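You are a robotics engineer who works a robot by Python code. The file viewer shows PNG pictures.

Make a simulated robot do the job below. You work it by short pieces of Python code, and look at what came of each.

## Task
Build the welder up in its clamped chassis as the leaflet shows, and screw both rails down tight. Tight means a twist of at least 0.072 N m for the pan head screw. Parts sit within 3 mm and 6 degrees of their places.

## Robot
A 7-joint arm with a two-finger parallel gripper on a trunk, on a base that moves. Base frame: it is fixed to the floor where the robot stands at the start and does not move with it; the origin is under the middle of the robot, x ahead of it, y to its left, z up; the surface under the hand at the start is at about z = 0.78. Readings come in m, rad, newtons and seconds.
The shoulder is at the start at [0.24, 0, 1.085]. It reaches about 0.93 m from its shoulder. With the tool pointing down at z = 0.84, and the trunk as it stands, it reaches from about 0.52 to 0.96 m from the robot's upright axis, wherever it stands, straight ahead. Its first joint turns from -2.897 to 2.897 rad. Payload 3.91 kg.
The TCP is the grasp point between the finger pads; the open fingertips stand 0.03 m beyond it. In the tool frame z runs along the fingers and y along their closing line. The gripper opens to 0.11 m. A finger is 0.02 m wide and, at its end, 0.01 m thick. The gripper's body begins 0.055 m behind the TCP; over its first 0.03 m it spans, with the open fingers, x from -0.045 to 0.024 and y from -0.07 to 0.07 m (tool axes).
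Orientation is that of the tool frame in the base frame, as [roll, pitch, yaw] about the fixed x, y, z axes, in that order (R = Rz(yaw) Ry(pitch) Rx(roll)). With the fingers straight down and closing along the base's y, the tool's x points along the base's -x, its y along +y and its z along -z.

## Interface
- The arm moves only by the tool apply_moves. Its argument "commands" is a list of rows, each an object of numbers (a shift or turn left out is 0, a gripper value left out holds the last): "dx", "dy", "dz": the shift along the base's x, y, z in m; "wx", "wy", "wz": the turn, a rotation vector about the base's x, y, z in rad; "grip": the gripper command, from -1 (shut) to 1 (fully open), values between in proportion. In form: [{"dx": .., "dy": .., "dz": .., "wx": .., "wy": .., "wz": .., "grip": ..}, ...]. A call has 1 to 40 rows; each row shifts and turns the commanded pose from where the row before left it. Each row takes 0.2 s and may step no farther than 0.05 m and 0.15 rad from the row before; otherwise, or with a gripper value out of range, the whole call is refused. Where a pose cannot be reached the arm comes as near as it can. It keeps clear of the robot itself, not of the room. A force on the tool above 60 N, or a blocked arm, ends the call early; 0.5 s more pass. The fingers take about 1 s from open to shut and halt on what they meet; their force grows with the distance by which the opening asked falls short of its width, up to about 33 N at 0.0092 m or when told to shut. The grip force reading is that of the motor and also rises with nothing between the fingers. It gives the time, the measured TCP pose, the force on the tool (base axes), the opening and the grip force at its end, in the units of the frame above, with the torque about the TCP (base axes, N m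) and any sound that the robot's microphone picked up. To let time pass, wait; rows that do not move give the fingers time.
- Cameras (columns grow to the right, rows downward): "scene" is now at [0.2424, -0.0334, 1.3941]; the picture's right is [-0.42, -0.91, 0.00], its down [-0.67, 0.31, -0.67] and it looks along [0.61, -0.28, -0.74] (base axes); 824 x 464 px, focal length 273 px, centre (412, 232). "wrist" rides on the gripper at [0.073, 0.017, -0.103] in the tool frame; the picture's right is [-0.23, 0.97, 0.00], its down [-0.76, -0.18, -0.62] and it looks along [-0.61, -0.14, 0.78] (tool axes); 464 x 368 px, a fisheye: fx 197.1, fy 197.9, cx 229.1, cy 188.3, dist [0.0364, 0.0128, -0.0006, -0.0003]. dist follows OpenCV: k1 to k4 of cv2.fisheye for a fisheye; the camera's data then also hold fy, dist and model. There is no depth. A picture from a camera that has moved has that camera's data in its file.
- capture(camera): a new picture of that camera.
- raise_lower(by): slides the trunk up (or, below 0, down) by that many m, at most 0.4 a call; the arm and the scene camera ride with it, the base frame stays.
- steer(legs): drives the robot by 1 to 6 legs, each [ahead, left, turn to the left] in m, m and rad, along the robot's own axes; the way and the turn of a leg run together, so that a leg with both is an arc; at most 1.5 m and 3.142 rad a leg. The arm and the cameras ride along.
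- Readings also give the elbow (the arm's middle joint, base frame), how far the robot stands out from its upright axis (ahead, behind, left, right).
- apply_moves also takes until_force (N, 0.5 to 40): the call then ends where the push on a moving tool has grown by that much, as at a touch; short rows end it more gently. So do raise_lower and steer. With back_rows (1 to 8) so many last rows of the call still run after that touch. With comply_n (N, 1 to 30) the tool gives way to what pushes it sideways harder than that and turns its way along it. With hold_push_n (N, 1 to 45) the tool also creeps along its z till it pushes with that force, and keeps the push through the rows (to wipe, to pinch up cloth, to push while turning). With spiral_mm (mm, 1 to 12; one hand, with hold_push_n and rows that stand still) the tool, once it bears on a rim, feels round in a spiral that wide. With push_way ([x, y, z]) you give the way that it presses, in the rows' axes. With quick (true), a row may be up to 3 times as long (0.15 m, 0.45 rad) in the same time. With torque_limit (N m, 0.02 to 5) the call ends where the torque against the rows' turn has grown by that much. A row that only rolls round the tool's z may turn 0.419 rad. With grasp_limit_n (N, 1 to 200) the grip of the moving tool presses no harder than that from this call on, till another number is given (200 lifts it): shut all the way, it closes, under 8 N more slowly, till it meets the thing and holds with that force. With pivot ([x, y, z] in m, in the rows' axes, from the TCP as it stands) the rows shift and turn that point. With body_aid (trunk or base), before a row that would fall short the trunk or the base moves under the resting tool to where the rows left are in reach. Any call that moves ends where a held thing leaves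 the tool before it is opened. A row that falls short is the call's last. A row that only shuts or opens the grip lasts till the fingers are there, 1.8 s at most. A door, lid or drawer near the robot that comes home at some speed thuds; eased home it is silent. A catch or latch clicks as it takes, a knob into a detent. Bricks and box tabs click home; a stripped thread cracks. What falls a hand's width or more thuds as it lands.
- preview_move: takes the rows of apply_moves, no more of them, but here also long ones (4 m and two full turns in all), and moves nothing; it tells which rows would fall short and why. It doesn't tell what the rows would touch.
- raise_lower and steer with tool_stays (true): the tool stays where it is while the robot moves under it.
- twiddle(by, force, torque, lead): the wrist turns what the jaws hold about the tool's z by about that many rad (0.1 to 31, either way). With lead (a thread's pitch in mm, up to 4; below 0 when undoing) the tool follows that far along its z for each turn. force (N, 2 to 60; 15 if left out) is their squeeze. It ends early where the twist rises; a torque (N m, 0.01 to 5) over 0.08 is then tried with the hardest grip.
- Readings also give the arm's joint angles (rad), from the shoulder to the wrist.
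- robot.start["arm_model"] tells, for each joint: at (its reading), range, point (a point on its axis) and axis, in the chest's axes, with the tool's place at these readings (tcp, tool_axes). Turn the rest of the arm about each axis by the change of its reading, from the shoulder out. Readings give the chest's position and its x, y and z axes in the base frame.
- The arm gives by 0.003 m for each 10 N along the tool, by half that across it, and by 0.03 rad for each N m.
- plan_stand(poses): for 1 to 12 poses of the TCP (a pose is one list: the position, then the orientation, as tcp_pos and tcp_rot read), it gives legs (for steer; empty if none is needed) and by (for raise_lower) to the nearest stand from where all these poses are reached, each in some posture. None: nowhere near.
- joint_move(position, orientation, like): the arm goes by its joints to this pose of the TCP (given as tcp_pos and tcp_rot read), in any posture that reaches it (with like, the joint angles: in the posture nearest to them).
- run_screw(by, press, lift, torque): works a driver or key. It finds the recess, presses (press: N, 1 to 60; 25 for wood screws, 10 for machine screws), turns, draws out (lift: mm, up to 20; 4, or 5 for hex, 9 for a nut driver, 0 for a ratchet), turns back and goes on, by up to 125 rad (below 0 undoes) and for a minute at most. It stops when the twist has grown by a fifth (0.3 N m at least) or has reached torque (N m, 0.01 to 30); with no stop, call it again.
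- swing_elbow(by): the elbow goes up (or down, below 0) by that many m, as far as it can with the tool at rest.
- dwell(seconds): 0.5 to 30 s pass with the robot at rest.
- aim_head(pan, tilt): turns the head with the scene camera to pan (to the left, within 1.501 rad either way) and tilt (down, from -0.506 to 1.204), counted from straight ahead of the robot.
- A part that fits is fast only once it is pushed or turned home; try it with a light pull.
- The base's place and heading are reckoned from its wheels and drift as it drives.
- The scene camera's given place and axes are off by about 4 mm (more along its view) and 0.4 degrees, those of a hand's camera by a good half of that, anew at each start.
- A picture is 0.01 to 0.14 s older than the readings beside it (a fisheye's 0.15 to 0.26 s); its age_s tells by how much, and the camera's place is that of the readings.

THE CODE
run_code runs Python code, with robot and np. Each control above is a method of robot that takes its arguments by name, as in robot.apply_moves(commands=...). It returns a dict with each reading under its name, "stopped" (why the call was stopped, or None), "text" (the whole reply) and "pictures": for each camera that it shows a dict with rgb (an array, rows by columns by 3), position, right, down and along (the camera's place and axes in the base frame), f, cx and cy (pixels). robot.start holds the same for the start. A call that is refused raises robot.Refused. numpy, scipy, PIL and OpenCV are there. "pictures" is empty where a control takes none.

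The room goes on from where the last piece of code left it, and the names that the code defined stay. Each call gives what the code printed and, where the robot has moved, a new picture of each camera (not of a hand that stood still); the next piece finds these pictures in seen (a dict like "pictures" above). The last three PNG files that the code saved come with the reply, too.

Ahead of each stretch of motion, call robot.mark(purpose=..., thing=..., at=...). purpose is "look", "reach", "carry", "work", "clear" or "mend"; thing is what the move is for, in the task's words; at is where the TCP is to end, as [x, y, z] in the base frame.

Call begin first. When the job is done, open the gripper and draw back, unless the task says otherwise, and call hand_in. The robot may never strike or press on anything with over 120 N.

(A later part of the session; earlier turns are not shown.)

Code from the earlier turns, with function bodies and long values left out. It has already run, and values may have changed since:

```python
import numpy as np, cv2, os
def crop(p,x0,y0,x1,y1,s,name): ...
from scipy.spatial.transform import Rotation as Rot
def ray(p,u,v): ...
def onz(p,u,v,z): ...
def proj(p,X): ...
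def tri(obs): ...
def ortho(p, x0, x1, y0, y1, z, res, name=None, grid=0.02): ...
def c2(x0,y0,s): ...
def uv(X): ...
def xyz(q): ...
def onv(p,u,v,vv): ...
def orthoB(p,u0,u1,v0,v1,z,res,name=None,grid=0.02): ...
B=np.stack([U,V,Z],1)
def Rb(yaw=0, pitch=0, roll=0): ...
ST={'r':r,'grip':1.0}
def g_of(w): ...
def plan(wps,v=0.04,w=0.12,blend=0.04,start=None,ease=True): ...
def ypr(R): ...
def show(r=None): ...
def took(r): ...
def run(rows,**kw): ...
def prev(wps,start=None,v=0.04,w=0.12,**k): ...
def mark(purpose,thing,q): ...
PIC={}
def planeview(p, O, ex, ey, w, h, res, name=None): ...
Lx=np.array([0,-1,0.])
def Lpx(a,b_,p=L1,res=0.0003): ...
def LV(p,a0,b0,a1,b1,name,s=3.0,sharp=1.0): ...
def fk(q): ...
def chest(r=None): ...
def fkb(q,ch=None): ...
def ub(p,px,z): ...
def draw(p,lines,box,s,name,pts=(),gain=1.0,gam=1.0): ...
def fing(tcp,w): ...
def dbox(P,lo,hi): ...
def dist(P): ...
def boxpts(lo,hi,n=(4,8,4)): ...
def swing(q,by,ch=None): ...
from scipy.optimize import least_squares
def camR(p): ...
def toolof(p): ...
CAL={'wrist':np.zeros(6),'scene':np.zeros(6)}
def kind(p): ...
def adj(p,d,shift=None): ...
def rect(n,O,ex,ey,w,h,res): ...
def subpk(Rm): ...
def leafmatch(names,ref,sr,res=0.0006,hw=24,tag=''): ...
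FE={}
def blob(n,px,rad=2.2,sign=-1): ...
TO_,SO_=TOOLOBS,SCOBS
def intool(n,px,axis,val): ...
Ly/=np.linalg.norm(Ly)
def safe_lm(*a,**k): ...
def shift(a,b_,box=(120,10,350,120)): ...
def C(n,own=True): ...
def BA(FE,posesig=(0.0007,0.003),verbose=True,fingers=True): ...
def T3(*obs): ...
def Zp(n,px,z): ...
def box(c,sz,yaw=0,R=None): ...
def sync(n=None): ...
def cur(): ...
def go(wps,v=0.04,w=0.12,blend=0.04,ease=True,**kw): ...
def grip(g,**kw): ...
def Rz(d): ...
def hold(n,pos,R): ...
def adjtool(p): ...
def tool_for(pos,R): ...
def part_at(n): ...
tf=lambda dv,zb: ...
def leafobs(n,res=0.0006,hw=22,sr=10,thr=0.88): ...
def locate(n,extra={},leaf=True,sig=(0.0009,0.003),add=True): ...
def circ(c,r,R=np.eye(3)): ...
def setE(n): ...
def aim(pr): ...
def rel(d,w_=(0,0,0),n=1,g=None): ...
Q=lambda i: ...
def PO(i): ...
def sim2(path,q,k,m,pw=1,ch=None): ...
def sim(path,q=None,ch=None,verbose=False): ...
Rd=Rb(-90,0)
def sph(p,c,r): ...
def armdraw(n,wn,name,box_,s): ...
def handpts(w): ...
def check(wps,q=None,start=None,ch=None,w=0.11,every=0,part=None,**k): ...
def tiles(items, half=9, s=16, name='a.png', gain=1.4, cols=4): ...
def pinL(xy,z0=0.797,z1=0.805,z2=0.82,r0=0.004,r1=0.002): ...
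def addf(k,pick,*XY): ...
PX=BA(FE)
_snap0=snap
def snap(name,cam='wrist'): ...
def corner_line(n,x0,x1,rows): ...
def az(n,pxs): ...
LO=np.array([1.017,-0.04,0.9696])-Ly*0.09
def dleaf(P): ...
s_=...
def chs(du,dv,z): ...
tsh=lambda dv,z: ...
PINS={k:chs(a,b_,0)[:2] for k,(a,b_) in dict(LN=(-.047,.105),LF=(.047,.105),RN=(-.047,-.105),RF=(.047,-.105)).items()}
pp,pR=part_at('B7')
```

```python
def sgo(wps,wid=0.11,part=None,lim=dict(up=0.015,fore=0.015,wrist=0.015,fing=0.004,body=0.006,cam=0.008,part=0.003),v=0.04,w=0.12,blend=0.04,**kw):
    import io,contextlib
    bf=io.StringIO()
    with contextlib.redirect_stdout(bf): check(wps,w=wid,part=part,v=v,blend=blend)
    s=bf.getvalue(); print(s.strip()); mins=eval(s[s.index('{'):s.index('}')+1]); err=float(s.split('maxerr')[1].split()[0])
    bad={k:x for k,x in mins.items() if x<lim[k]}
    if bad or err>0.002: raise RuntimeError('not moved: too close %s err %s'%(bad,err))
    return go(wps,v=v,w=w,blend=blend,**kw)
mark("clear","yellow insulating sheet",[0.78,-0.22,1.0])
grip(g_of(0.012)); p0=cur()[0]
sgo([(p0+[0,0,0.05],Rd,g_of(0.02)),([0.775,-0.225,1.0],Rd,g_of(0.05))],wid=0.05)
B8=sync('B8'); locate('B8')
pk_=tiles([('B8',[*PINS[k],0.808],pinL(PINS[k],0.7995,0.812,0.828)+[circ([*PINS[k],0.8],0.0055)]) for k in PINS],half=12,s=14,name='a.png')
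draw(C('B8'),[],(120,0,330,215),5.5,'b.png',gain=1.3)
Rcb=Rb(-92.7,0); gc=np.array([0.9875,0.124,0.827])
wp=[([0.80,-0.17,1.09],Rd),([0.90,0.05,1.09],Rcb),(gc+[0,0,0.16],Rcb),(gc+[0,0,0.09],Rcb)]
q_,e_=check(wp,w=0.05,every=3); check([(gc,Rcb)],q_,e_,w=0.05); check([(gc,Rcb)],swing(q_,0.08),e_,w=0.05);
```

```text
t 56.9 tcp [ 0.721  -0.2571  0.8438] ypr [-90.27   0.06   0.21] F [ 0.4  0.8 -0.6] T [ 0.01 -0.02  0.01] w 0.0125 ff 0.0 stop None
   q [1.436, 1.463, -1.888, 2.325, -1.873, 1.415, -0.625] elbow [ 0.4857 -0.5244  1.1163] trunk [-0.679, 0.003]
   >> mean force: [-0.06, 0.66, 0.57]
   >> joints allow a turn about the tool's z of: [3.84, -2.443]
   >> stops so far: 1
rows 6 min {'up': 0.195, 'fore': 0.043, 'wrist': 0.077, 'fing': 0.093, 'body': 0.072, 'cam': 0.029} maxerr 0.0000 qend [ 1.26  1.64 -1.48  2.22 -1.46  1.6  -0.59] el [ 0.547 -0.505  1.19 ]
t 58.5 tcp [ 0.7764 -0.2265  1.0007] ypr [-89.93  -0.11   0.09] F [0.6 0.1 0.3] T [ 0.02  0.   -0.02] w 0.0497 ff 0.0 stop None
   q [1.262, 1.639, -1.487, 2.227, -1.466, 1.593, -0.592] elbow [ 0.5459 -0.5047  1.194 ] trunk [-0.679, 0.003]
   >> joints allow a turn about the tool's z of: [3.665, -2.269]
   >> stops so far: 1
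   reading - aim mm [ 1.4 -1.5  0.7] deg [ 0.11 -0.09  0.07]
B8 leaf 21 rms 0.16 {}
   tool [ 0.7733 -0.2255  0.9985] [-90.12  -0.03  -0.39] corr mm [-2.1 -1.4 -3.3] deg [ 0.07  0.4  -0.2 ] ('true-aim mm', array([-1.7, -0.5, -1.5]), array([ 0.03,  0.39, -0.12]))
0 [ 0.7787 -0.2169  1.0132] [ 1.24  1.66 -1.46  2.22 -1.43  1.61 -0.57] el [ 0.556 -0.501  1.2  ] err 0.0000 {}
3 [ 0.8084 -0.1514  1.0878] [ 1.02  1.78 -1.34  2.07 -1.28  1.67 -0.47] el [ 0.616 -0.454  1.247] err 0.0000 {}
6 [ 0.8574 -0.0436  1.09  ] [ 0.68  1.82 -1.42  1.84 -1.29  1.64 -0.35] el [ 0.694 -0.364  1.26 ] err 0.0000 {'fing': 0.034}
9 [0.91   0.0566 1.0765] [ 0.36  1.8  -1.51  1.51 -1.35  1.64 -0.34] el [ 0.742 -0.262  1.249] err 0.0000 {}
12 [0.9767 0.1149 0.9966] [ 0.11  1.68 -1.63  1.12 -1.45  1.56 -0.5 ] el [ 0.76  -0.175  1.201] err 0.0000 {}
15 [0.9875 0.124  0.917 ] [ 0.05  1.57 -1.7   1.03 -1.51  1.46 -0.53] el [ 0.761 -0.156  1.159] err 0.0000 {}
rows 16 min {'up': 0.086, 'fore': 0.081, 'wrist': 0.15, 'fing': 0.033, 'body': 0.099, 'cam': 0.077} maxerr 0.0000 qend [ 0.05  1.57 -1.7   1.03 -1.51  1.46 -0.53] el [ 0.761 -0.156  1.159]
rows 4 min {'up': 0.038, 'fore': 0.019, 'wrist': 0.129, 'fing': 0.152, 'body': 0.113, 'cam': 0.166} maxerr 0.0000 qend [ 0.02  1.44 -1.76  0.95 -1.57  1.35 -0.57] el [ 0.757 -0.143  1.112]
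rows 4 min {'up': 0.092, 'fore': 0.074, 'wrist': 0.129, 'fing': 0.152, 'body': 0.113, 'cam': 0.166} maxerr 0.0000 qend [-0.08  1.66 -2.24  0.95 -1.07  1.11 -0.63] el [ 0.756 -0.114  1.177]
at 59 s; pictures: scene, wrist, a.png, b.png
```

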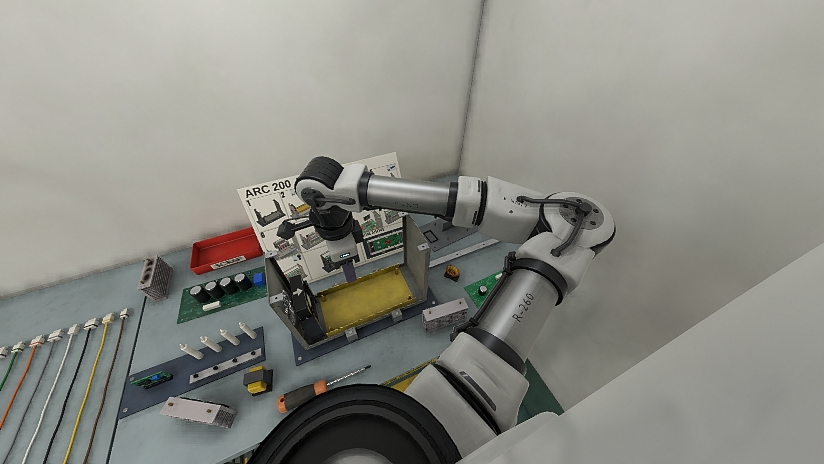

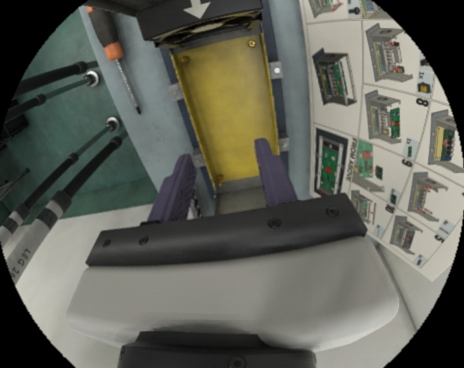

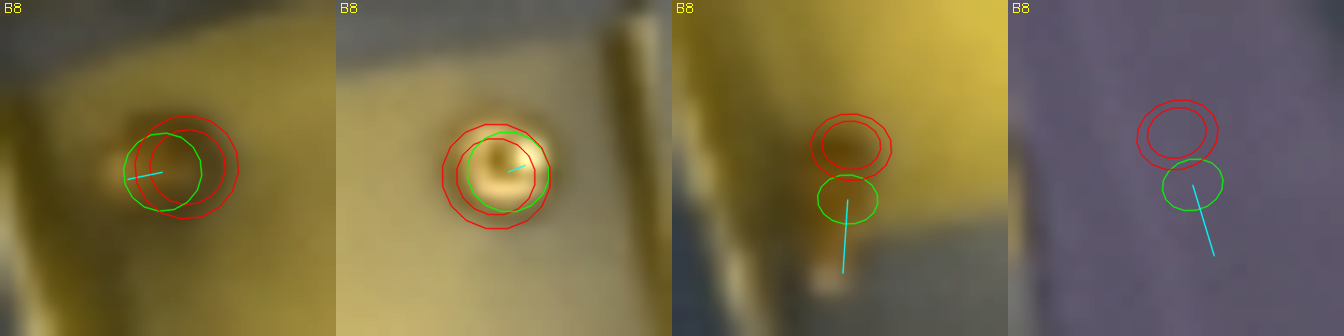

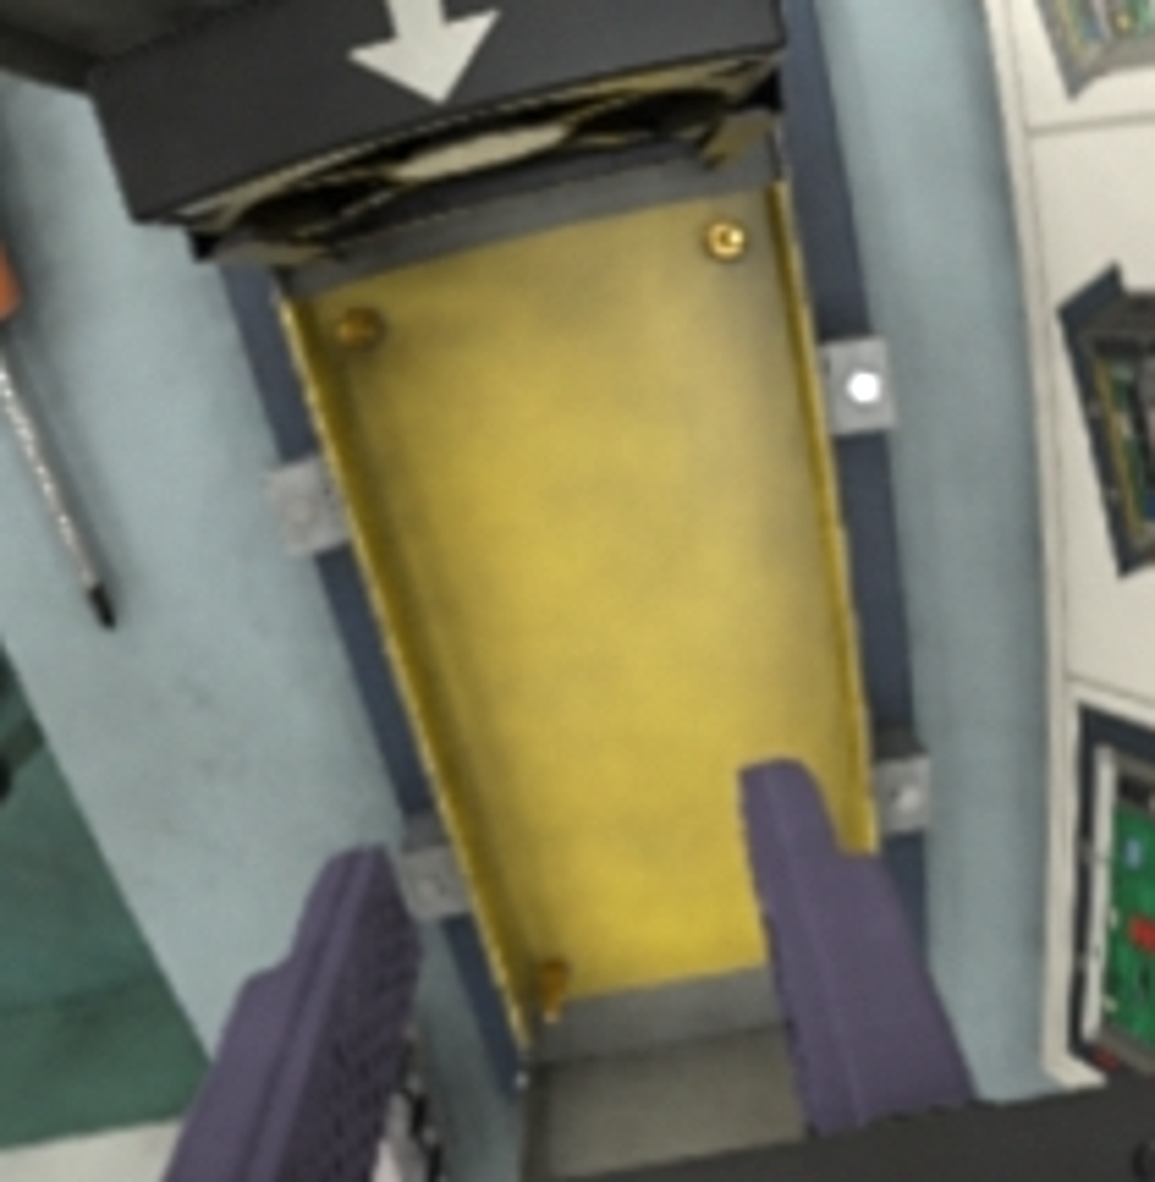

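```python
B9=sync('B9'); print(shift(B8,B9),toolof(B8)[0],toolof(B9)[0])
for k in FE: FE[k]=[o for o in FE[k] if o[0]!='B8']
ex={'tipLN':pk_(122,172)[1],'tipRN':pk_(828,280)[1],'baseLF':pk_(500,168)[1],'baseRN':pk_(848,148)[1],'baseLN':pk_(182,163)[1],'drvtip':c2(120,0,5.5)(111,628)}
locate('B9',add=False); locate('B9',ex,add=False); locate('B9',ex,leaf=False,add=False)
```

```text
(array([-0.0014, -0.0026], dtype=float32), 0.9999526381743656) [ 0.7754 -0.2241  1.0018] [ 0.7754 -0.2241  1.0018]
B9 leaf 21 rms 0.16 {}
   tool [ 0.7733 -0.2255  0.9985] [-90.12  -0.03  -0.39] corr mm [-2.2 -1.4 -3.3] deg [ 0.07  0.39 -0.2 ] ('true-aim mm', array([-1.7, -0.5, -1.5]), array([ 0.03,  0.39, -0.11]))
B9 leaf 21 rms 0.14 {'tipLN': [-0.01, -0.04], 'tipRN': [0.64, -1.04], 'baseLF': [-0.13, 0.21], 'baseRN': [-0.28, 0.09], 'baseLN': [-0.14, 0.08], 'drvtip': [1.36, -0.11]}
   tool [ 0.7732 -0.2257  0.9981] [-90.06  -0.03  -0.31] corr mm [-2.2 -1.7 -3.7] deg [ 0.07  0.31 -0.15] ('true-aim mm', array([-1.8, -0.7, -1.9]), array([ 0.03,  0.31, -0.06]))
B9 leaf 0 rms 0.00 {'tipLN': [0.06, 0.1], 'tipRN': [0.33, -1.36], 'baseLF': [-0.41, 0.54], 'baseRN': [-0.61, -0.18], 'baseLN': [-0.15, 0.22], 'drvtip': [1.31, -0.22]}
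   tool [ 0.7731 -0.2253  0.9995] [-89.95   0.02  -0.13] corr mm [-2.3 -1.3 -2.4] deg [ 0.02  0.14 -0.03] ('true-aim mm', array([-1.9, -0.3, -0.5]), array([-0.02,  0.13,  0.05]))
at 59 s; pictures: none, as the robot has not moved
```

```python
def adj(p,d,shift=None):
    R=camR(p); q=dict(p); pos=p['position']+R@d[:3]; R=R@Rot.from_rotvec(d[3:6]).as_matrix()
    if shift is not None:
        Rz_=Rot.from_euler('z',shift[2]).as_matrix(); c=xyz([0.78,-0.24,0]); pos=Rz_@(pos-c)+c+xyz([shift[0],shift[1],shift[3] if len(shift)>3 else 0]); R=Rz_@R
    q.update(position=pos,right=R[:,0],down=R[:,1],along=R[:,2]); return q
SSH=ST['shift'].copy(); WSH=np.array([-0.0018,0.0,-0.0012,-0.0012])
def snap(name,cam='wrist'):
    p=_snap0(name,cam); p['stand']=ST['stand']; p['shift']=(WSH if cam=='wrist' else SSH).copy(); return p
def true(n): return toolof(adjtool(PIC[n]))
def sync(n=None):
    p=snap(n or '_'); ST['pose']=true(n or '_'); ST['pose_r']=ST['r']['time']; return p
def cur():
    r=ST['r']
    if ST.get('pose_r')==r['time']: return ST['pose']
    return uv(np.array(r['tcp_pos']))+WSH[[0,1,3]], Rz(np.degrees(WSH[2]))@B.T@Rot.from_euler('xyz',r['tcp_rot']).as_matrix()
def anchor(n): ST['cmd']=true(n); ST['pose']=true(n); ST['pose_r']=ST['r']['time']
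locate('B9',ex,add=False); anchor('B9')
mark("reach","capacitor board",gc)
sgo(wp,wid=0.05)
K1=sync('K1')
orthoB(C('K1'),0.90,1.07,-0.03,0.24,0.7806,0.00019,'a.png',0.02);
```

```text
B9 leaf 21 rms 0.14 {'tipLN': [-0.01, -0.04], 'tipRN': [0.64, -1.04], 'baseLF': [-0.13, 0.21], 'baseRN': [-0.28, 0.09], 'baseLN': [-0.14, 0.08], 'drvtip': [1.36, -0.11]}
   tool [ 0.7732 -0.2257  0.9981] [-90.06  -0.03  -0.31] corr mm [-2.2 -1.7 -3.7] deg [ 0.07  0.31 -0.15] ('true-aim mm', array([-1.8, -0.7, -1.9]), array([ 0.03,  0.31, -0.06]))
rows 17 min {'up': 0.086, 'fore': 0.081, 'wrist': 0.15, 'fing': 0.033, 'body': 0.098, 'cam': 0.075} maxerr 0.0000 qend [ 0.05  1.57 -1.7   1.03 -1.51  1.46 -0.53] el [ 0.761 -0.156  1.159]
t 62.3 tcp [0.9878 0.1249 0.9164] ypr [-92.29   0.11   0.38] F [ 0.7  0.2 -0.2] T [-0.01 -0.01  0.  ] w 0.0497 ff 0.1 stop None
   q [0.049, 1.573, -1.705, 1.023, -1.504, 1.456, -0.546] elbow [ 0.7599 -0.1499  1.1625] trunk [-0.679, 0.003]
   >> joints allow a turn about the tool's z of: [3.491, -2.443]
   >> stops so far: 1
   reading - aim mm [ 0.3  0.9 -0.6] deg [-0.13 -0.37  0.41]
at 62 s; pictures: scene, wrist, a.png
```

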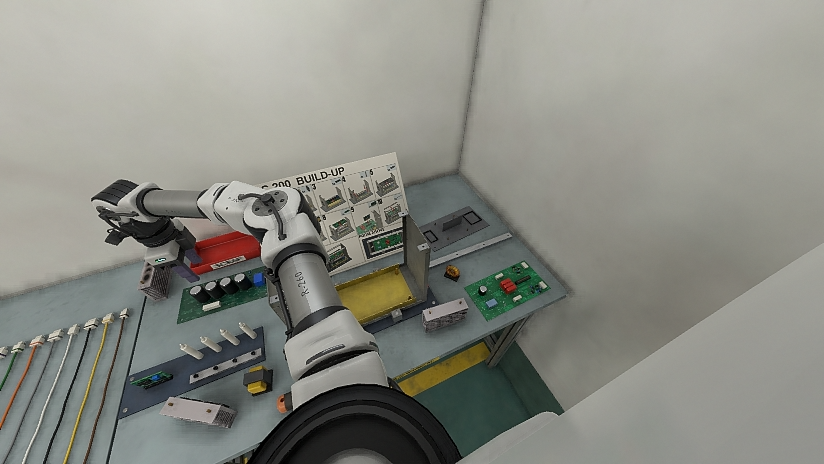

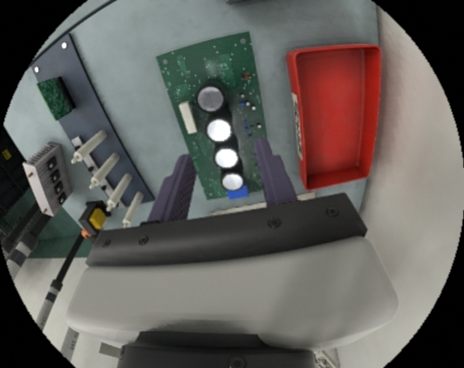

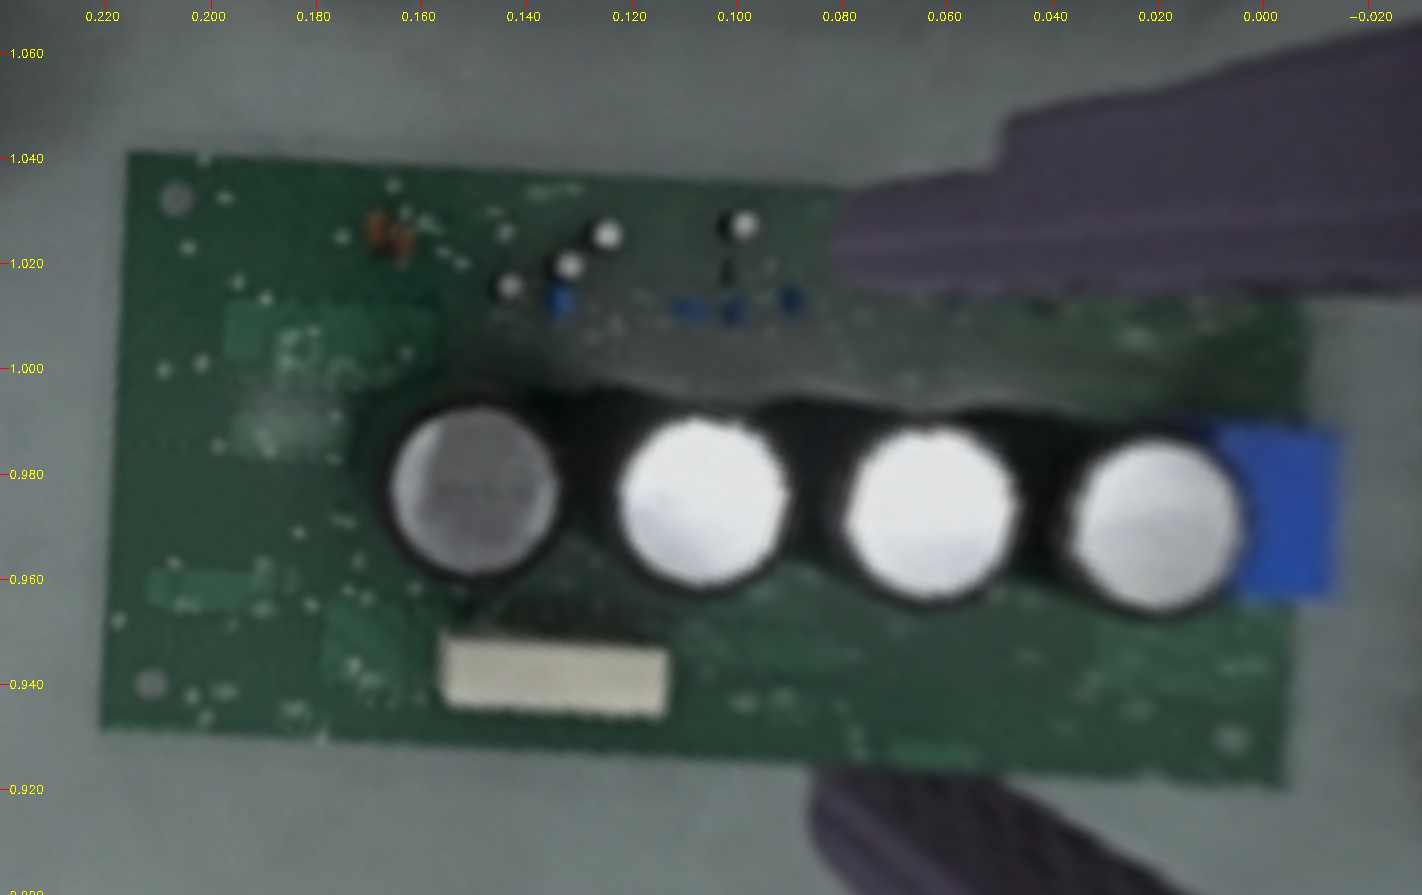

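```python
def opx(n,u1,v1,z,res): return lambda X,Y:proj(C(n),xyz([u1-Y*res,v1-X*res,z]))
HOLES={k:np.array([a*0.0472,b_*0.1053,0]) for k,(a,b_) in dict(LN=(-1,1),LF=(1,1),RN=(-1,-1),RF=(1,-1)).items()}
def fitflat(n,model,px,x0,zsig=0.01,tilt=1e-5):
    model=np.array(model); px=np.array(px)
    def pose(x): return x[:3],Rz(np.degrees(x[3]))@Rot.from_rotvec([x[4],x[5],0]).as_matrix()
    def fn(x):
        p,R=pose(x); return np.r_[((proj(C(n),xyz(p+model@R.T))-px)/0.25).ravel(),(x[2]-x0[2])/zsig,x[4:]/tilt]
    s=least_squares(fn,np.r_[x0[:3],np.radians(x0[3]),0,0],x_scale=1e-3); p,R=pose(s.x)
    print(n,'pose',p,'yaw %.2f'%np.degrees(s.x[3]),'tilt',np.round(np.degrees(s.x[4:]),2),'res',np.round(s.fun[:-3]*0.25,2)); return p,R
o=opx('K1',1.07,0.24,0.7806,0.00019)
bp,bR=fitflat('K1',[HOLES[k] for k in('LF','LN','RN')],[o(176,199),o(151,684),o(1232,739)],[0.98,0.105,0.779,-2.9])
print(uv(C('K1')['position']),[bR.T@(Zp('K1',o(*t),bp[2]+0.045)-bp) for t in [(474,490),(703,501),(931,513),(1158,524)]])
CBM={k:bR.T@(Zp('K1',o(*t),bp[2])-bp) for k,t in dict(cLF=(127,151),cLN=(100,730),cRN=(1287,790),d1=(188,247),d2=(164,370),d3=(202,364),d4=(266,298),d5=(342,237),d6=(298,532),d7=(174,564),d8=(118,621),d9=(192,696),d10=(224,197)).items()}
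print(CBM['cLF'],CBM['cLN'],CBM['cRN'])
gc=bp+bR@[0,0.018,0]; gc[2]=0.8255; Rcb=Rb(-90+np.degrees(np.arctan2(bR[1,0],bR[0,0])),0); print(gc)
anchor('K1')
mark("reach","capacitor board",gc)
took(robot.swing_elbow(by=0.06))
sgo([(gc+[0,0,0.04],Rcb,g_of(0.046)),(gc,Rcb)],wid=0.05,v=0.025)
grip(-1,grasp_limit_n=28)
K2=sync('K2')
orthoB(C('K2'),0.91,1.06,0.04,0.235,bp[2],0.00015,'a.png',0.02);
```

```text
K1 pose [0.9801 0.104  0.7748] yaw -2.93 tilt [ 0. -0.] res [-0.03 -0.01  0.03 -0.01 -0.01  0.03]
[1.013  0.1981 1.0249] [array([-0.0002,  0.0537,  0.045 ]), array([-0.    ,  0.0171,  0.045 ]), array([-0.0001, -0.0193,  0.045 ]), array([ 0.    , -0.0556,  0.045 ])]
[ 0.0561  0.1153 -0.    ] [-0.0567  0.1148 -0.    ] [-0.0565 -0.1164  0.    ]
[0.981  0.122  0.8255]
t 63.5 tcp [0.9882 0.1246 0.9166] ypr [-92.29   0.11   0.38] F [-0.5 -1.  -0.7] T [-0.03  0.03  0.02] w 0.0497 ff 0.0 stop None
   q [-0.012, 1.766, -2.07, 1.025, -1.131, 1.264, -0.597] elbow [ 0.756  -0.1356  1.2163] trunk [-0.679, 0.003]
   >> stops so far: 1
rows 6 min {'up': 0.085, 'fore': 0.062, 'wrist': 0.128, 'fing': 0.151, 'body': 0.112, 'cam': 0.166} maxerr 0.0000 qend [-0.03  1.63 -2.13  1.   -1.19  1.15 -0.58] el [ 0.759 -0.128  1.167]
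t 65.2 tcp [0.9802 0.123  0.8262] ypr [-93.15  -0.17   0.15] F [ 1.2 -0.9 -0.9] T [ 0.   -0.01 -0.02] w 0.0468 ff 0.0 stop None
   q [-0.033, 1.63, -2.121, 0.993, -1.197, 1.15, -0.574] elbow [ 0.7584 -0.1284  1.1692] trunk [-0.679, 0.003]
   >> joints allow a turn about the tool's z of: [3.665, -2.443]
   >> stops so far: 1
   reading - aim mm [-0.8  1.   0.7] deg [ 0.16 -0.16 -0.22]
t 66.4 tcp [0.9803 0.123  0.8262] ypr [-93.15  -0.17   0.15] F [ 0.8 -0.6  0.8] T [ 0.01 -0.05  0.  ] w 0.0318 ff 25.8 stop None
   q [-0.033, 1.63, -2.121, 0.993, -1.197, 1.15, -0.574] elbow [ 0.7584 -0.1284  1.1692] trunk [-0.679, 0.003]
   >> mean force: [0.13, -0.06, -0.25]
   >> joints allow a turn about the tool's z of: [3.665, -2.443]
   >> stops so far: 1
at 66 s; pictures: scene, wrist, a.png
```

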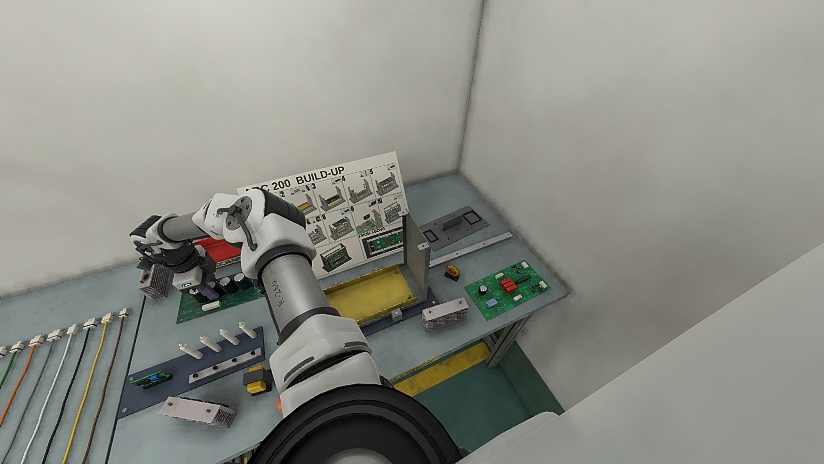

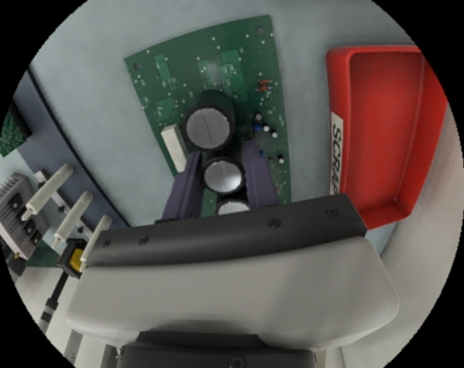

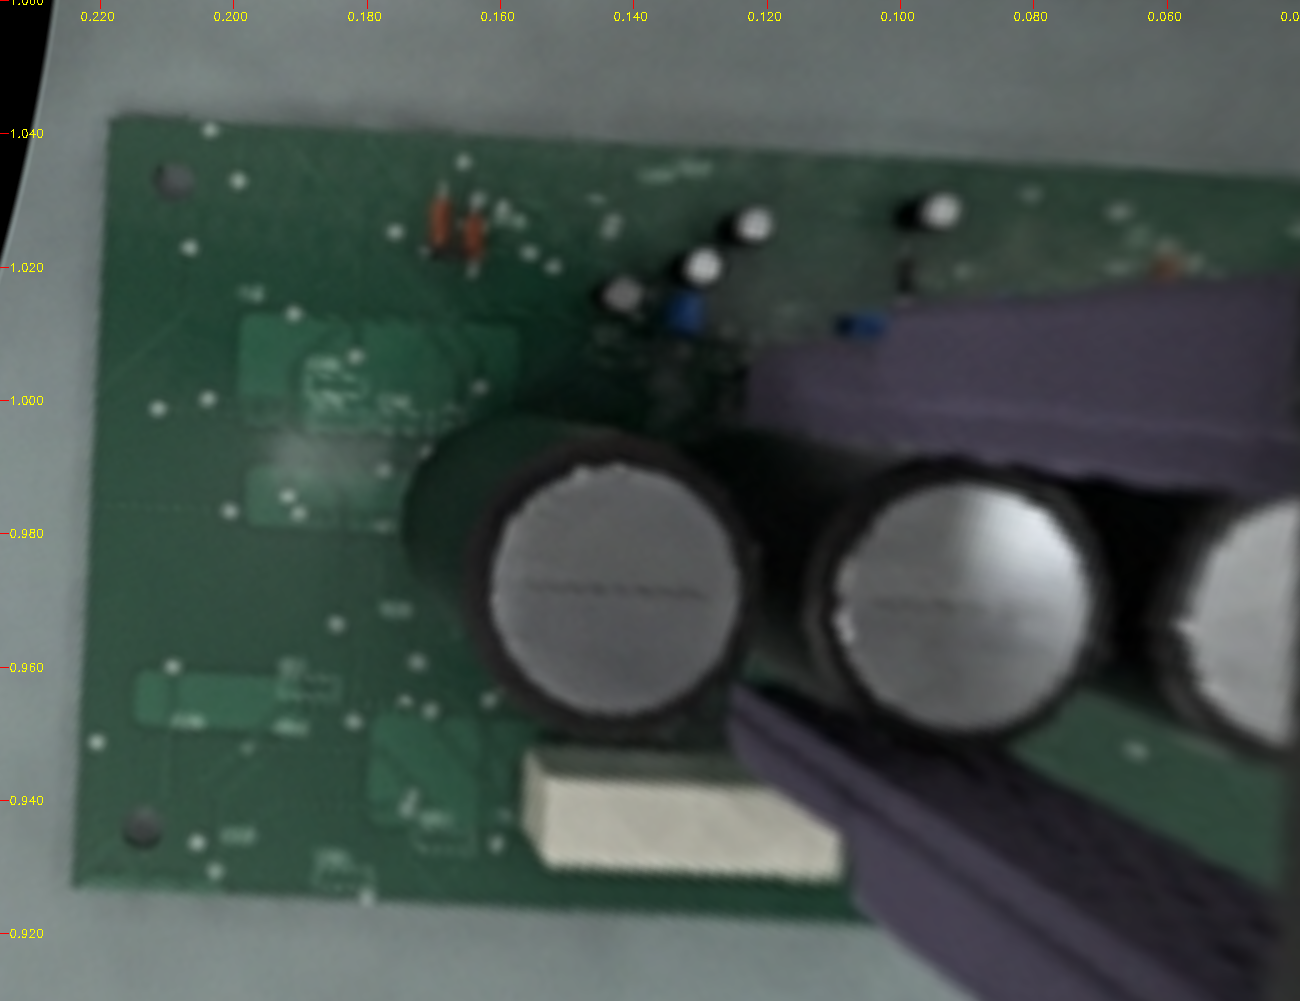

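```python
o=opx('K2',1.06,0.235,bp[2],0.00015)
ob2=dict(cLF=(108,115),cLN=(72,886),d1=(190,247),d2=(158,408),d3=(208,399),d4=(294,314),d5=(395,232),d6=(336,624),d7=(173,666),d8=(97,742),d9=(197,842),d10=(238,181))
bp2,bR2=fitflat('K2',[HOLES['LF'],HOLES['LN']]+[CBM[k] for k in ob2],[o(174,181),o(143,829)]+[o(*ob2[k]) for k in ob2],[0.98,0.105,0.779,-2.9])
print(uv(C('K2')['position']),true('K2')[0],true('K1')[0],ypr(true('K2')[1]),ypr(true('K1')[1]))
for n in ('K1','K2'): print(PIC[n]['position'],PIC[n]['age_s'])
K2b=snap('K2b'); print(shift(K2,K2b),K2b['position'])
```

```text
K2 pose [0.9797 0.1058 0.7788] yaw -2.89 tilt [ 0. -0.] res [-0.1  -0.    0.35 -0.51 -0.47  0.26 -0.12  0.38  0.37 -0.08 -0.13  0.1  -0.29  0.25  0.21 -0.09  0.05 -0.04  0.04  0.11 -0.21 -0.17 -0.07  0.11 -0.12 -0.18
  0.46 -0.12]
[1.0062 0.1971 0.9347] [0.9805 0.1237 0.8262] [0.9884 0.1236 0.9169] [-93.082   -0.0811   0.1707] [-92.3109   0.2615   0.2051]
[1.026 0.072 1.021] 0.189
[1.0191 0.072  0.9308] 0.177
(array([0.0022, 0.0051], dtype=float32), 0.9999332198538817) [1.0191 0.072  0.9308]
at 66 s; pictures: none, as the robot has not moved
```

```python
hold('K2',bp2,bR2); anchor('K2')
cbp=np.r_[boxpts([-0.0565,-0.116,-0.002],[0.0565,0.116,0.01],(9,17,2))]
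p0=ST['cmd'][0]
wp=[(p0+[0,0.003,0.10],Rcb),([0.90,0.12,1.115],Rcb),([0.83,0.02,1.125],Rd),tsh(0.011,1.072),tsh(0.011,0.985),tsh(-0.005,0.958),tsh(-0.005,0.88),tsh(0,0.841)]
mark("carry","capacitor board",tsh(0,0.8135)[0])
sgo(wp,wid=0.032,part=cbp,blend=0.025,v=0.035)
K3=sync('K3'); locate('K3',add=False); pp,pR=part_at('K3'); print(pp,Rot.from_matrix(pR).as_euler('xyz',degrees=True))
def holeL(n,keys,r=0.003):
    pp,pR=part_at(n); return [circ(pp+pR@HOLES[k],r,pR) for k in keys]
pk_=tiles([('K3',pp+pR@HOLES[k],holeL('K3',[k])+[([[*PINS[k],0.812],[*PINS[k],0.828]],(0,255,255))]) for k in ('LN','LF')],half=14,s=22,cols=2,gain=1.8)
```

```text
rows 28 min {'up': 0.094, 'fore': 0.054, 'wrist': 0.107, 'fing': 0.065, 'body': 0.08, 'cam': 0.027, 'part': 0.006} maxerr 0.0000 qend [ 1.26  1.55 -1.76  2.2  -1.71  1.43 -0.59] el [ 0.549 -0.505  1.149]
t 72.4 tcp [ 0.7806 -0.232   0.8885] ypr [-90.69  -0.17  -0.03] F [ 0.2  0.5 -3.1] T [0.09 0.04 0.01] w 0.0318 ff 26.0 stop None
   q [1.253, 1.552, -1.763, 2.19, -1.696, 1.422, -0.597] elbow [ 0.5481 -0.5016  1.1503] trunk [-0.679, 0.003]
   >> joints allow a turn about the tool's z of: [3.665, -2.269]
   >> stops so far: 1
   reading - aim mm [ 1.2 -0.6  0. ] deg [ 0.09  0.2  -0.01]
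K3 leaf 5 rms 0.04 {}
   tool [ 0.7806 -0.2325  0.8884] [-90.81  -0.05   0.16] corr mm [-1.1 -1.4  0.4] deg [-0.17 -0.18 -0.17] ('true-aim mm', array([ 1.2, -1.1, -0.1]), array([-0.03,  0.01, -0.13]))
[ 0.7804 -0.2504  0.8409] [-0.0274  0.0075 -0.6137]
at 72 s; pictures: scene, wrist, a.png
```

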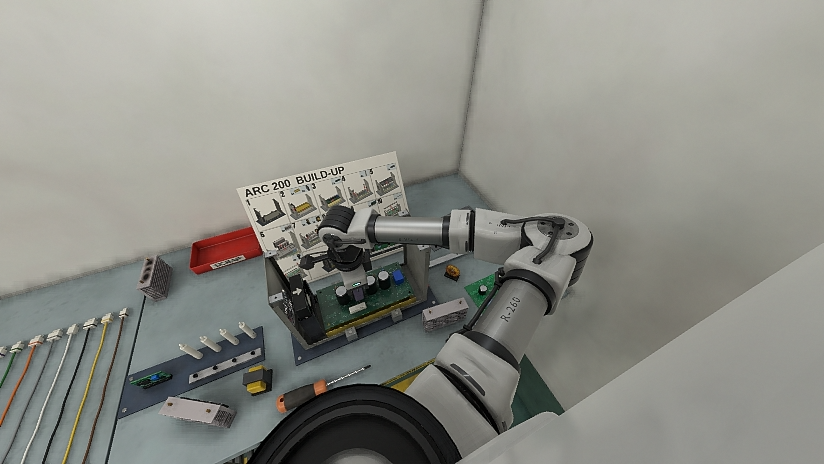

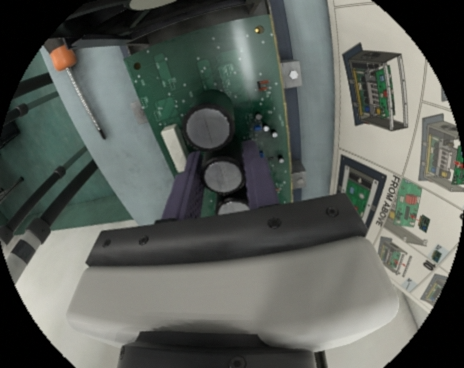

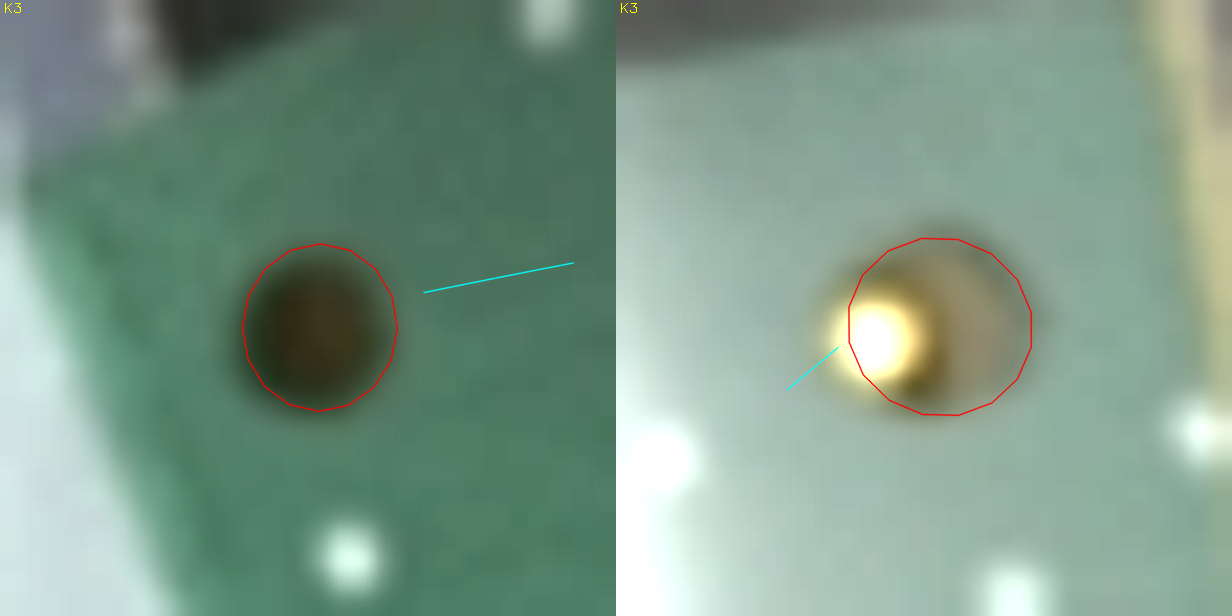

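```python
def leafobs(n,res=0.0006,hw=22,sr=10,thr=0.85):
    out={}
    for k in FE:
        if not k.startswith('leaf') or not FE[k]: continue
        ref=FE[k][0][0]; m=hw+sr+10; O=PX[k]-m*res*(Lx+Ly)
        d=xyz(PX[k])-C(n)['position']
        if d@C(n)['along']<0.005: continue
        A,ma,_=rect(ref,O,Lx,Ly,(2*m+0.5)*res,(2*m+0.5)*res,res); Bq,mb,_=rect(n,O,Lx,Ly,(2*m+0.5)*res,(2*m+0.5)*res,res)
        if mb[16:-16,16:-16].min()==0: continue
        bl=lambda im,s:cv2.GaussianBlur(im,(0,0),s)-cv2.GaussianBlur(im,(0,0),12)
        best=None
        for sa_,sb in ((2,2),(1.5,2.8),(2.8,1.5)):
            pk=subpk(cv2.matchTemplate(bl(Bq,sb)[10:-10,10:-10],bl(A,sa_)[m-hw:m+hw+1,m-hw:m+hw+1],cv2.TM_CCOEFF_NORMED))
            if pk is not None and (best is None or pk[2]>best[2]): best=pk
        if best is None or best[2]<thr: continue
        out[k]=proj(C(n),xyz(PX[k]+(best[0]-sr)*res*Lx+(best[1]-sr)*res*Ly))
    return out
locate('K3',add=False); locate('B7',add=False); locate('B6',{'tipLN':c2(170,0,20)(770,212)},add=False)
CL={'LN':chs(-0.074,0.065,0.815),'LF':chs(0.074,0.065,0.815),'RN':chs(-0.074,-0.056,0.815),'RF':chs(0.074,-0.056,0.815)}
items=[(n,CL['LF'],[]) for n in ('F6','F7','P1','B9','K3','B7','S1','W1')]+[(n,CL['LN'],[]) for n in ('F6','F7','P1','B9','B6','B7','S1','W1')]
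pk2=tiles(items,half=20,s=8.5,cols=4,gain=1.3)
```

```text
K3 leaf 6 rms 0.04 {}
   tool [ 0.7805 -0.2325  0.8884] [-90.81  -0.05   0.16] corr mm [-1.1 -1.4  0.4] deg [-0.18 -0.18 -0.18] ('true-aim mm', array([ 1.2, -1.1, -0.1]), array([-0.03,  0.01, -0.14]))
B7 leaf 2 rms 0.10 {}
   tool [ 0.7196 -0.2543  0.8439] [-90.3   -0.12   0.01] corr mm [-1.6  0.4 -1.3] deg [ 0.14  0.18 -0.08] ('true-aim mm', array([-59.8, -22.9, -44.6]), array([0.04, 0.16, 0.37]))
B6 leaf 11 rms 0.26 {'tipLN': [-0.06, -0.09]}
   tool [ 0.717  -0.2536  0.8802] [-90.73  -0.32  -0.36] corr mm [-1.6  0.7  0. ] deg [ 0.03  0.16 -0.07] ('true-aim mm', array([-62.4, -22.2,  -8.3]), array([ 0.24,  0.53, -0.06]))
at 72 s; pictures: a.png
```

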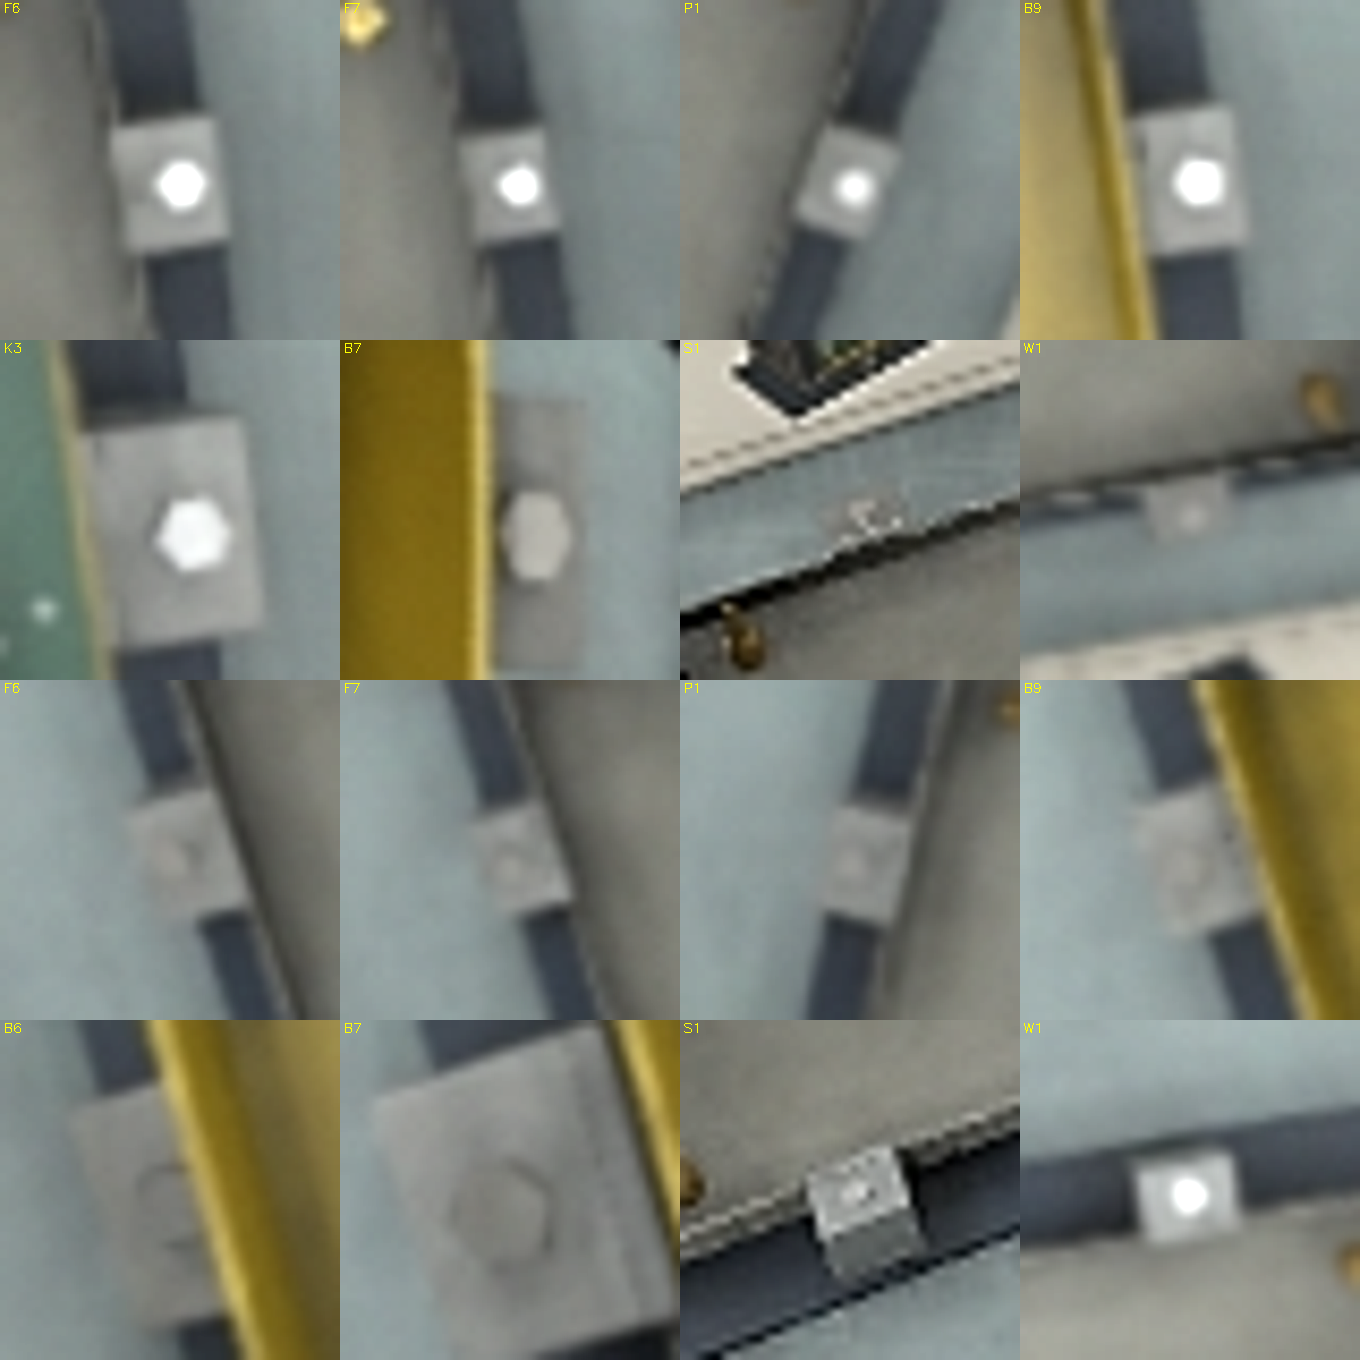

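```python
addf('boltLF',pk2,(181,185),(519,185),(854,187),(1198,182),(194,534),(536,536),(868,514),(1192,515))
addf('boltLN',pk2,(178,860),(513,861),(852,862),(1190,868),(500,1215),(857,1192),(1189,1196))
# more leaflet points in the lowest row
m_=rect('F6',LO,Lx,Ly,0.42,0.30,0.0006); I=cv2.GaussianBlur(m_[0],(0,0),2); er=cv2.erode(m_[1],np.ones((50,50),np.uint8)); er[:330]=0; er[-25:]=0; er[:,:20]=0; er[:,-30:]=0
cs=cv2.goodFeaturesToTrack(I,25,0.02,25,mask=er,blockSize=21)
Lp=np.array([v for k,v in PX.items() if k.startswith('leaf')]); cm=Lp.mean(0); nn=np.linalg.svd(Lp-cm)[2][2]
for i,(cx,cy) in enumerate(cs[:,0].astype(int)):
    px=m_[2][cy,cx]; d=uv(ray(C('F6'),*px)); o_=uv(C('F6')['position']); k='leafc%d'%i
    PX[k]=o_+d*((cm-o_)@nn)/(d@nn); FE[k]=[('F6',*px)]
for n in ('P1','F7','B9','W1','L1','F3','F4','F5','K3','B6','B7'):
    for k,px in leafobs(n).items():
        if not any(o[0]==n for o in FE[k]) and np.linalg.norm(proj(C(n),xyz(PX[k]))-px)<1.2: FE[k].append((n,*px))
for k in list(FE):
    if len(FE[k])<2: del FE[k]; PX.pop(k,None)
for k,px in ex.items():
    if k in('tipLN','baseLF','baseRN','baseLN'): FE[k].append(('B9',*px))
FE['tipLN'].append(('B6',*c2(170,0,20)(770,212)))
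def BA(FE,posesig=(0.0013,0.0025),verbose=True):
    names=sorted({o[0] for v in FE.values() for o in v}); wn=[n for n in names if kind(PIC[n])=='wrist']; keys=list(FE)
    X0=np.array([tri([(C(n),a,b_) for n,a,b_ in FE[k]])[0] for k in keys])
    by={n:(np.array([i for i,k in enumerate(keys) for o in FE[k] if o[0]==n]),np.array([o[1:3] for k in keys for o in FE[k] if o[0]==n])) for n in names}
    n1=12+6*len(wn); n0=n1+2; rob=lambda e:e/np.sqrt(np.sqrt(1+(e/1.5)**2))
    def res(x,detail=False):
        X=x[n0:].reshape(-1,3); rs=[]; det={}; hg,hw=x[n1:n0]
        for n in names:
            d=x[:6]+x[12+6*wn.index(n):18+6*wn.index(n)] if n in wn else x[6:12]
            ix,px=by[n]; e=proj(adj(PIC[n],d,PIC[n].get('shift')),X[ix])-px; det[n]=(ix,e); rs.append(rob(e.ravel()/0.25))
        te=[]; fp=lambda pt:np.array([np.sign(pt[0])*(0.0095+hw),np.sign(pt[1])*(0.056+hg),pt[2]])
        for n,pt,px,sg in TO_:
            tp,tR=toolof(PIC[n]); e=proj(adj(PIC[n],x[:6]),xyz(tp+tR@fp(pt)))-px; rs.append(e/sg); te.append(e)
        rs.append(x[:12]/np.array([.003]*3+[.005]*3+[.005]*3+[.008]*3)); rs.append(x[n1:n0]/0.001)
        rs.append(x[12:n1]/np.tile([posesig[0]]*3+[posesig[1]]*3,len(wn)))
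        return (det,te) if detail else np.concatenate(rs)
    x0=np.r_[CAL['wrist'],CAL['scene'],np.concatenate([PIC[n].get('dpose',np.zeros(6)) for n in wn]),0,0,X0.ravel()]
    s=least_squares(res,x0,x_scale=0.001,max_nfev=15); x=s.x; det,te=res(x,True); sd=np.sqrt(np.diag(np.linalg.pinv(s.jac.T@s.jac)))
    CAL['wrist']=x[:6].copy(); CAL['scene']=x[6:12].copy()
    for i,n in enumerate(wn): PIC[n]['dpose']=x[12+6*i:18+6*i].copy()
    P_={k:uv(x[n0+3*i:n0+3*i+3]) for i,k in enumerate(keys)}
    if verbose:
        print('wrist',x[:6]*1000,'sd',np.round(sd[:6]*1000,1)); print('scene',x[6:12]*1000); print({n:(len(det[n][0]),round(float(np.sqrt((det[n][1]**2).mean())),2)) for n in names})
        for i,k in enumerate(keys):
            if not k.startswith('leaf'): print(k,P_[k],{n:np.round(det[n][1][list(det[n][0]).index(i)],1).tolist() for n in names if i in det[n][0]})
    return P_
PX=BA(FE)
bp2,bR2=fitflat('K2',[HOLES['LF'],HOLES['LN']]+[CBM[k] for k in ob2],[o(174,181),o(143,829)]+[o(*ob2[k]) for k in ob2],[0.98,0.105,0.779,-2.9]) if False else (bp2,bR2)
```

```text
wrist [ 3.5985  0.3767 -5.2978 -1.4408  2.1224 -0.1352] sd [0.4 0.4 0.7 1.5 1.9 1.6]
scene [ 1.9202  0.4851  3.2967 -1.2708  7.9875  7.8648]
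{'B6': (14, 0.04), 'B7': (4, 0.04), 'B9': (44, 0.11), 'F3': (37, 0.05), 'F4': (25, 0.06), 'F5': (17, 0.03), 'F6': (65, 0.08), 'F7': (73, 0.07), 'K3': (18, 0.06), 'L1': (89, 0.05), 'L2': (62, 0.04), 'P1': (66, 0.08), 'S1': (17, 0.21), 'S2': (74, 0.06), 'W1': (37, 0.1)}
tabLN [ 0.7265 -0.089   1.0256] {'F3': [-0.1, 0.0], 'P1': [0.1, -0.2], 'S1': [0.2, -0.1], 'W1': [-0.2, -0.0]}
tabLF [ 0.8365 -0.0901  1.0258] {'F3': [0.1, 0.0], 'P1': [-0.1, -0.1], 'S1': [-0.0, 0.0]}
tabRN [ 0.7249 -0.3854  1.0229] {'S1': [-0.0, 0.1], 'W1': [-0.0, 0.0]}
tabRF [ 0.8341 -0.3849  1.0251] {'L1': [0.0, -0.0], 'S1': [-0.2, -0.1], 'W1': [-0.2, -0.0]}
jigRN [ 0.7046 -0.4144  0.7862] {'P1': [0.2, 0.1], 'S1': [-0.1, -0.0], 'W1': [-0.1, -0.4]}
jigLN [ 0.7089 -0.0561  0.787 ] {'S1': [0.1, 0.0], 'W1': [0.1, 0.0]}
drvtip [ 0.6231 -0.205   0.7823] {'F6': [0.4, 0.1], 'P1': [-0.3, -0.3], 'S1': [-0.1, 0.0], 'W1': [-0.1, 0.0]}
tipLN [ 0.7333 -0.1438  0.8277] {'B6': [0.0, -0.0], 'B9': [-0.2, 0.0], 'F6': [0.2, -0.0], 'S1': [0.1, -0.0]}
baseLN [ 0.7331 -0.144   0.7993] {'B9': [-0.4, 0.0], 'F6': [0.1, -0.3], 'F7': [0.1, -0.1], 'P1': [-0.1, 0.1], 'S1': [0.1, -0.1]}
tipLF [ 0.8269 -0.1437  0.8293] {'F6': [0.0, -0.0], 'P1': [-0.0, 0.5], 'S1': [-0.3, 0.2]}
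baseLF [ 0.8278 -0.1446  0.8002] {'B9': [-0.3, 0.1], 'F6': [0.1, -0.1], 'F7': [0.1, -0.0], 'P1': [0.1, 0.0], 'S1': [-0.0, -0.0]}
tipRN [ 0.7315 -0.354   0.8262] {'F6': [0.0, -0.1], 'F7': [0.1, 0.2], 'P1': [-0.1, 0.1], 'S1': [-0.2, 0.2]}
baseRN [ 0.7315 -0.3546  0.7992] {'B9': [-0.3, 0.1], 'F6': [0.1, -0.2], 'F7': [0.0, 0.1], 'P1': [0.0, -0.1], 'S1': [0.1, -0.2]}
tipRF [ 0.8263 -0.3555  0.8254] {'F6': [0.1, 0.2], 'F7': [-0.1, -0.1], 'P1': [0.1, 0.0], 'S1': [-0.1, 0.4]}
baseRF [ 0.8265 -0.3551  0.7993] {'F6': [0.1, 0.0], 'F7': [-0.1, 0.0], 'P1': [0.0, -0.1], 'S1': [0.0, -0.0]}
boltLF [ 0.8544 -0.1868  0.817 ] {'B7': [-0.1, 0.0], 'B9': [0.3, 0.0], 'F6': [0.0, 0.1], 'F7': [-0.0, 0.0], 'K3': [-0.2, -0.0], 'P1': [-0.1, -0.1], 'S1': [-0.9, -0.5], 'W1': [-0.0, 0.2]}
boltLN [ 0.7061 -0.1853  0.8166] {'B7': [0.1, -0.1], 'B9': [0.2, -0.1], 'F6': [-0.3, 0.4], 'F7': [-0.2, 0.3], 'P1': [0.2, 0.0], 'S1': [-0.0, -0.0], 'W1': [0.0, -0.2]}
at 72 s; pictures: none, as the robot has not moved
```

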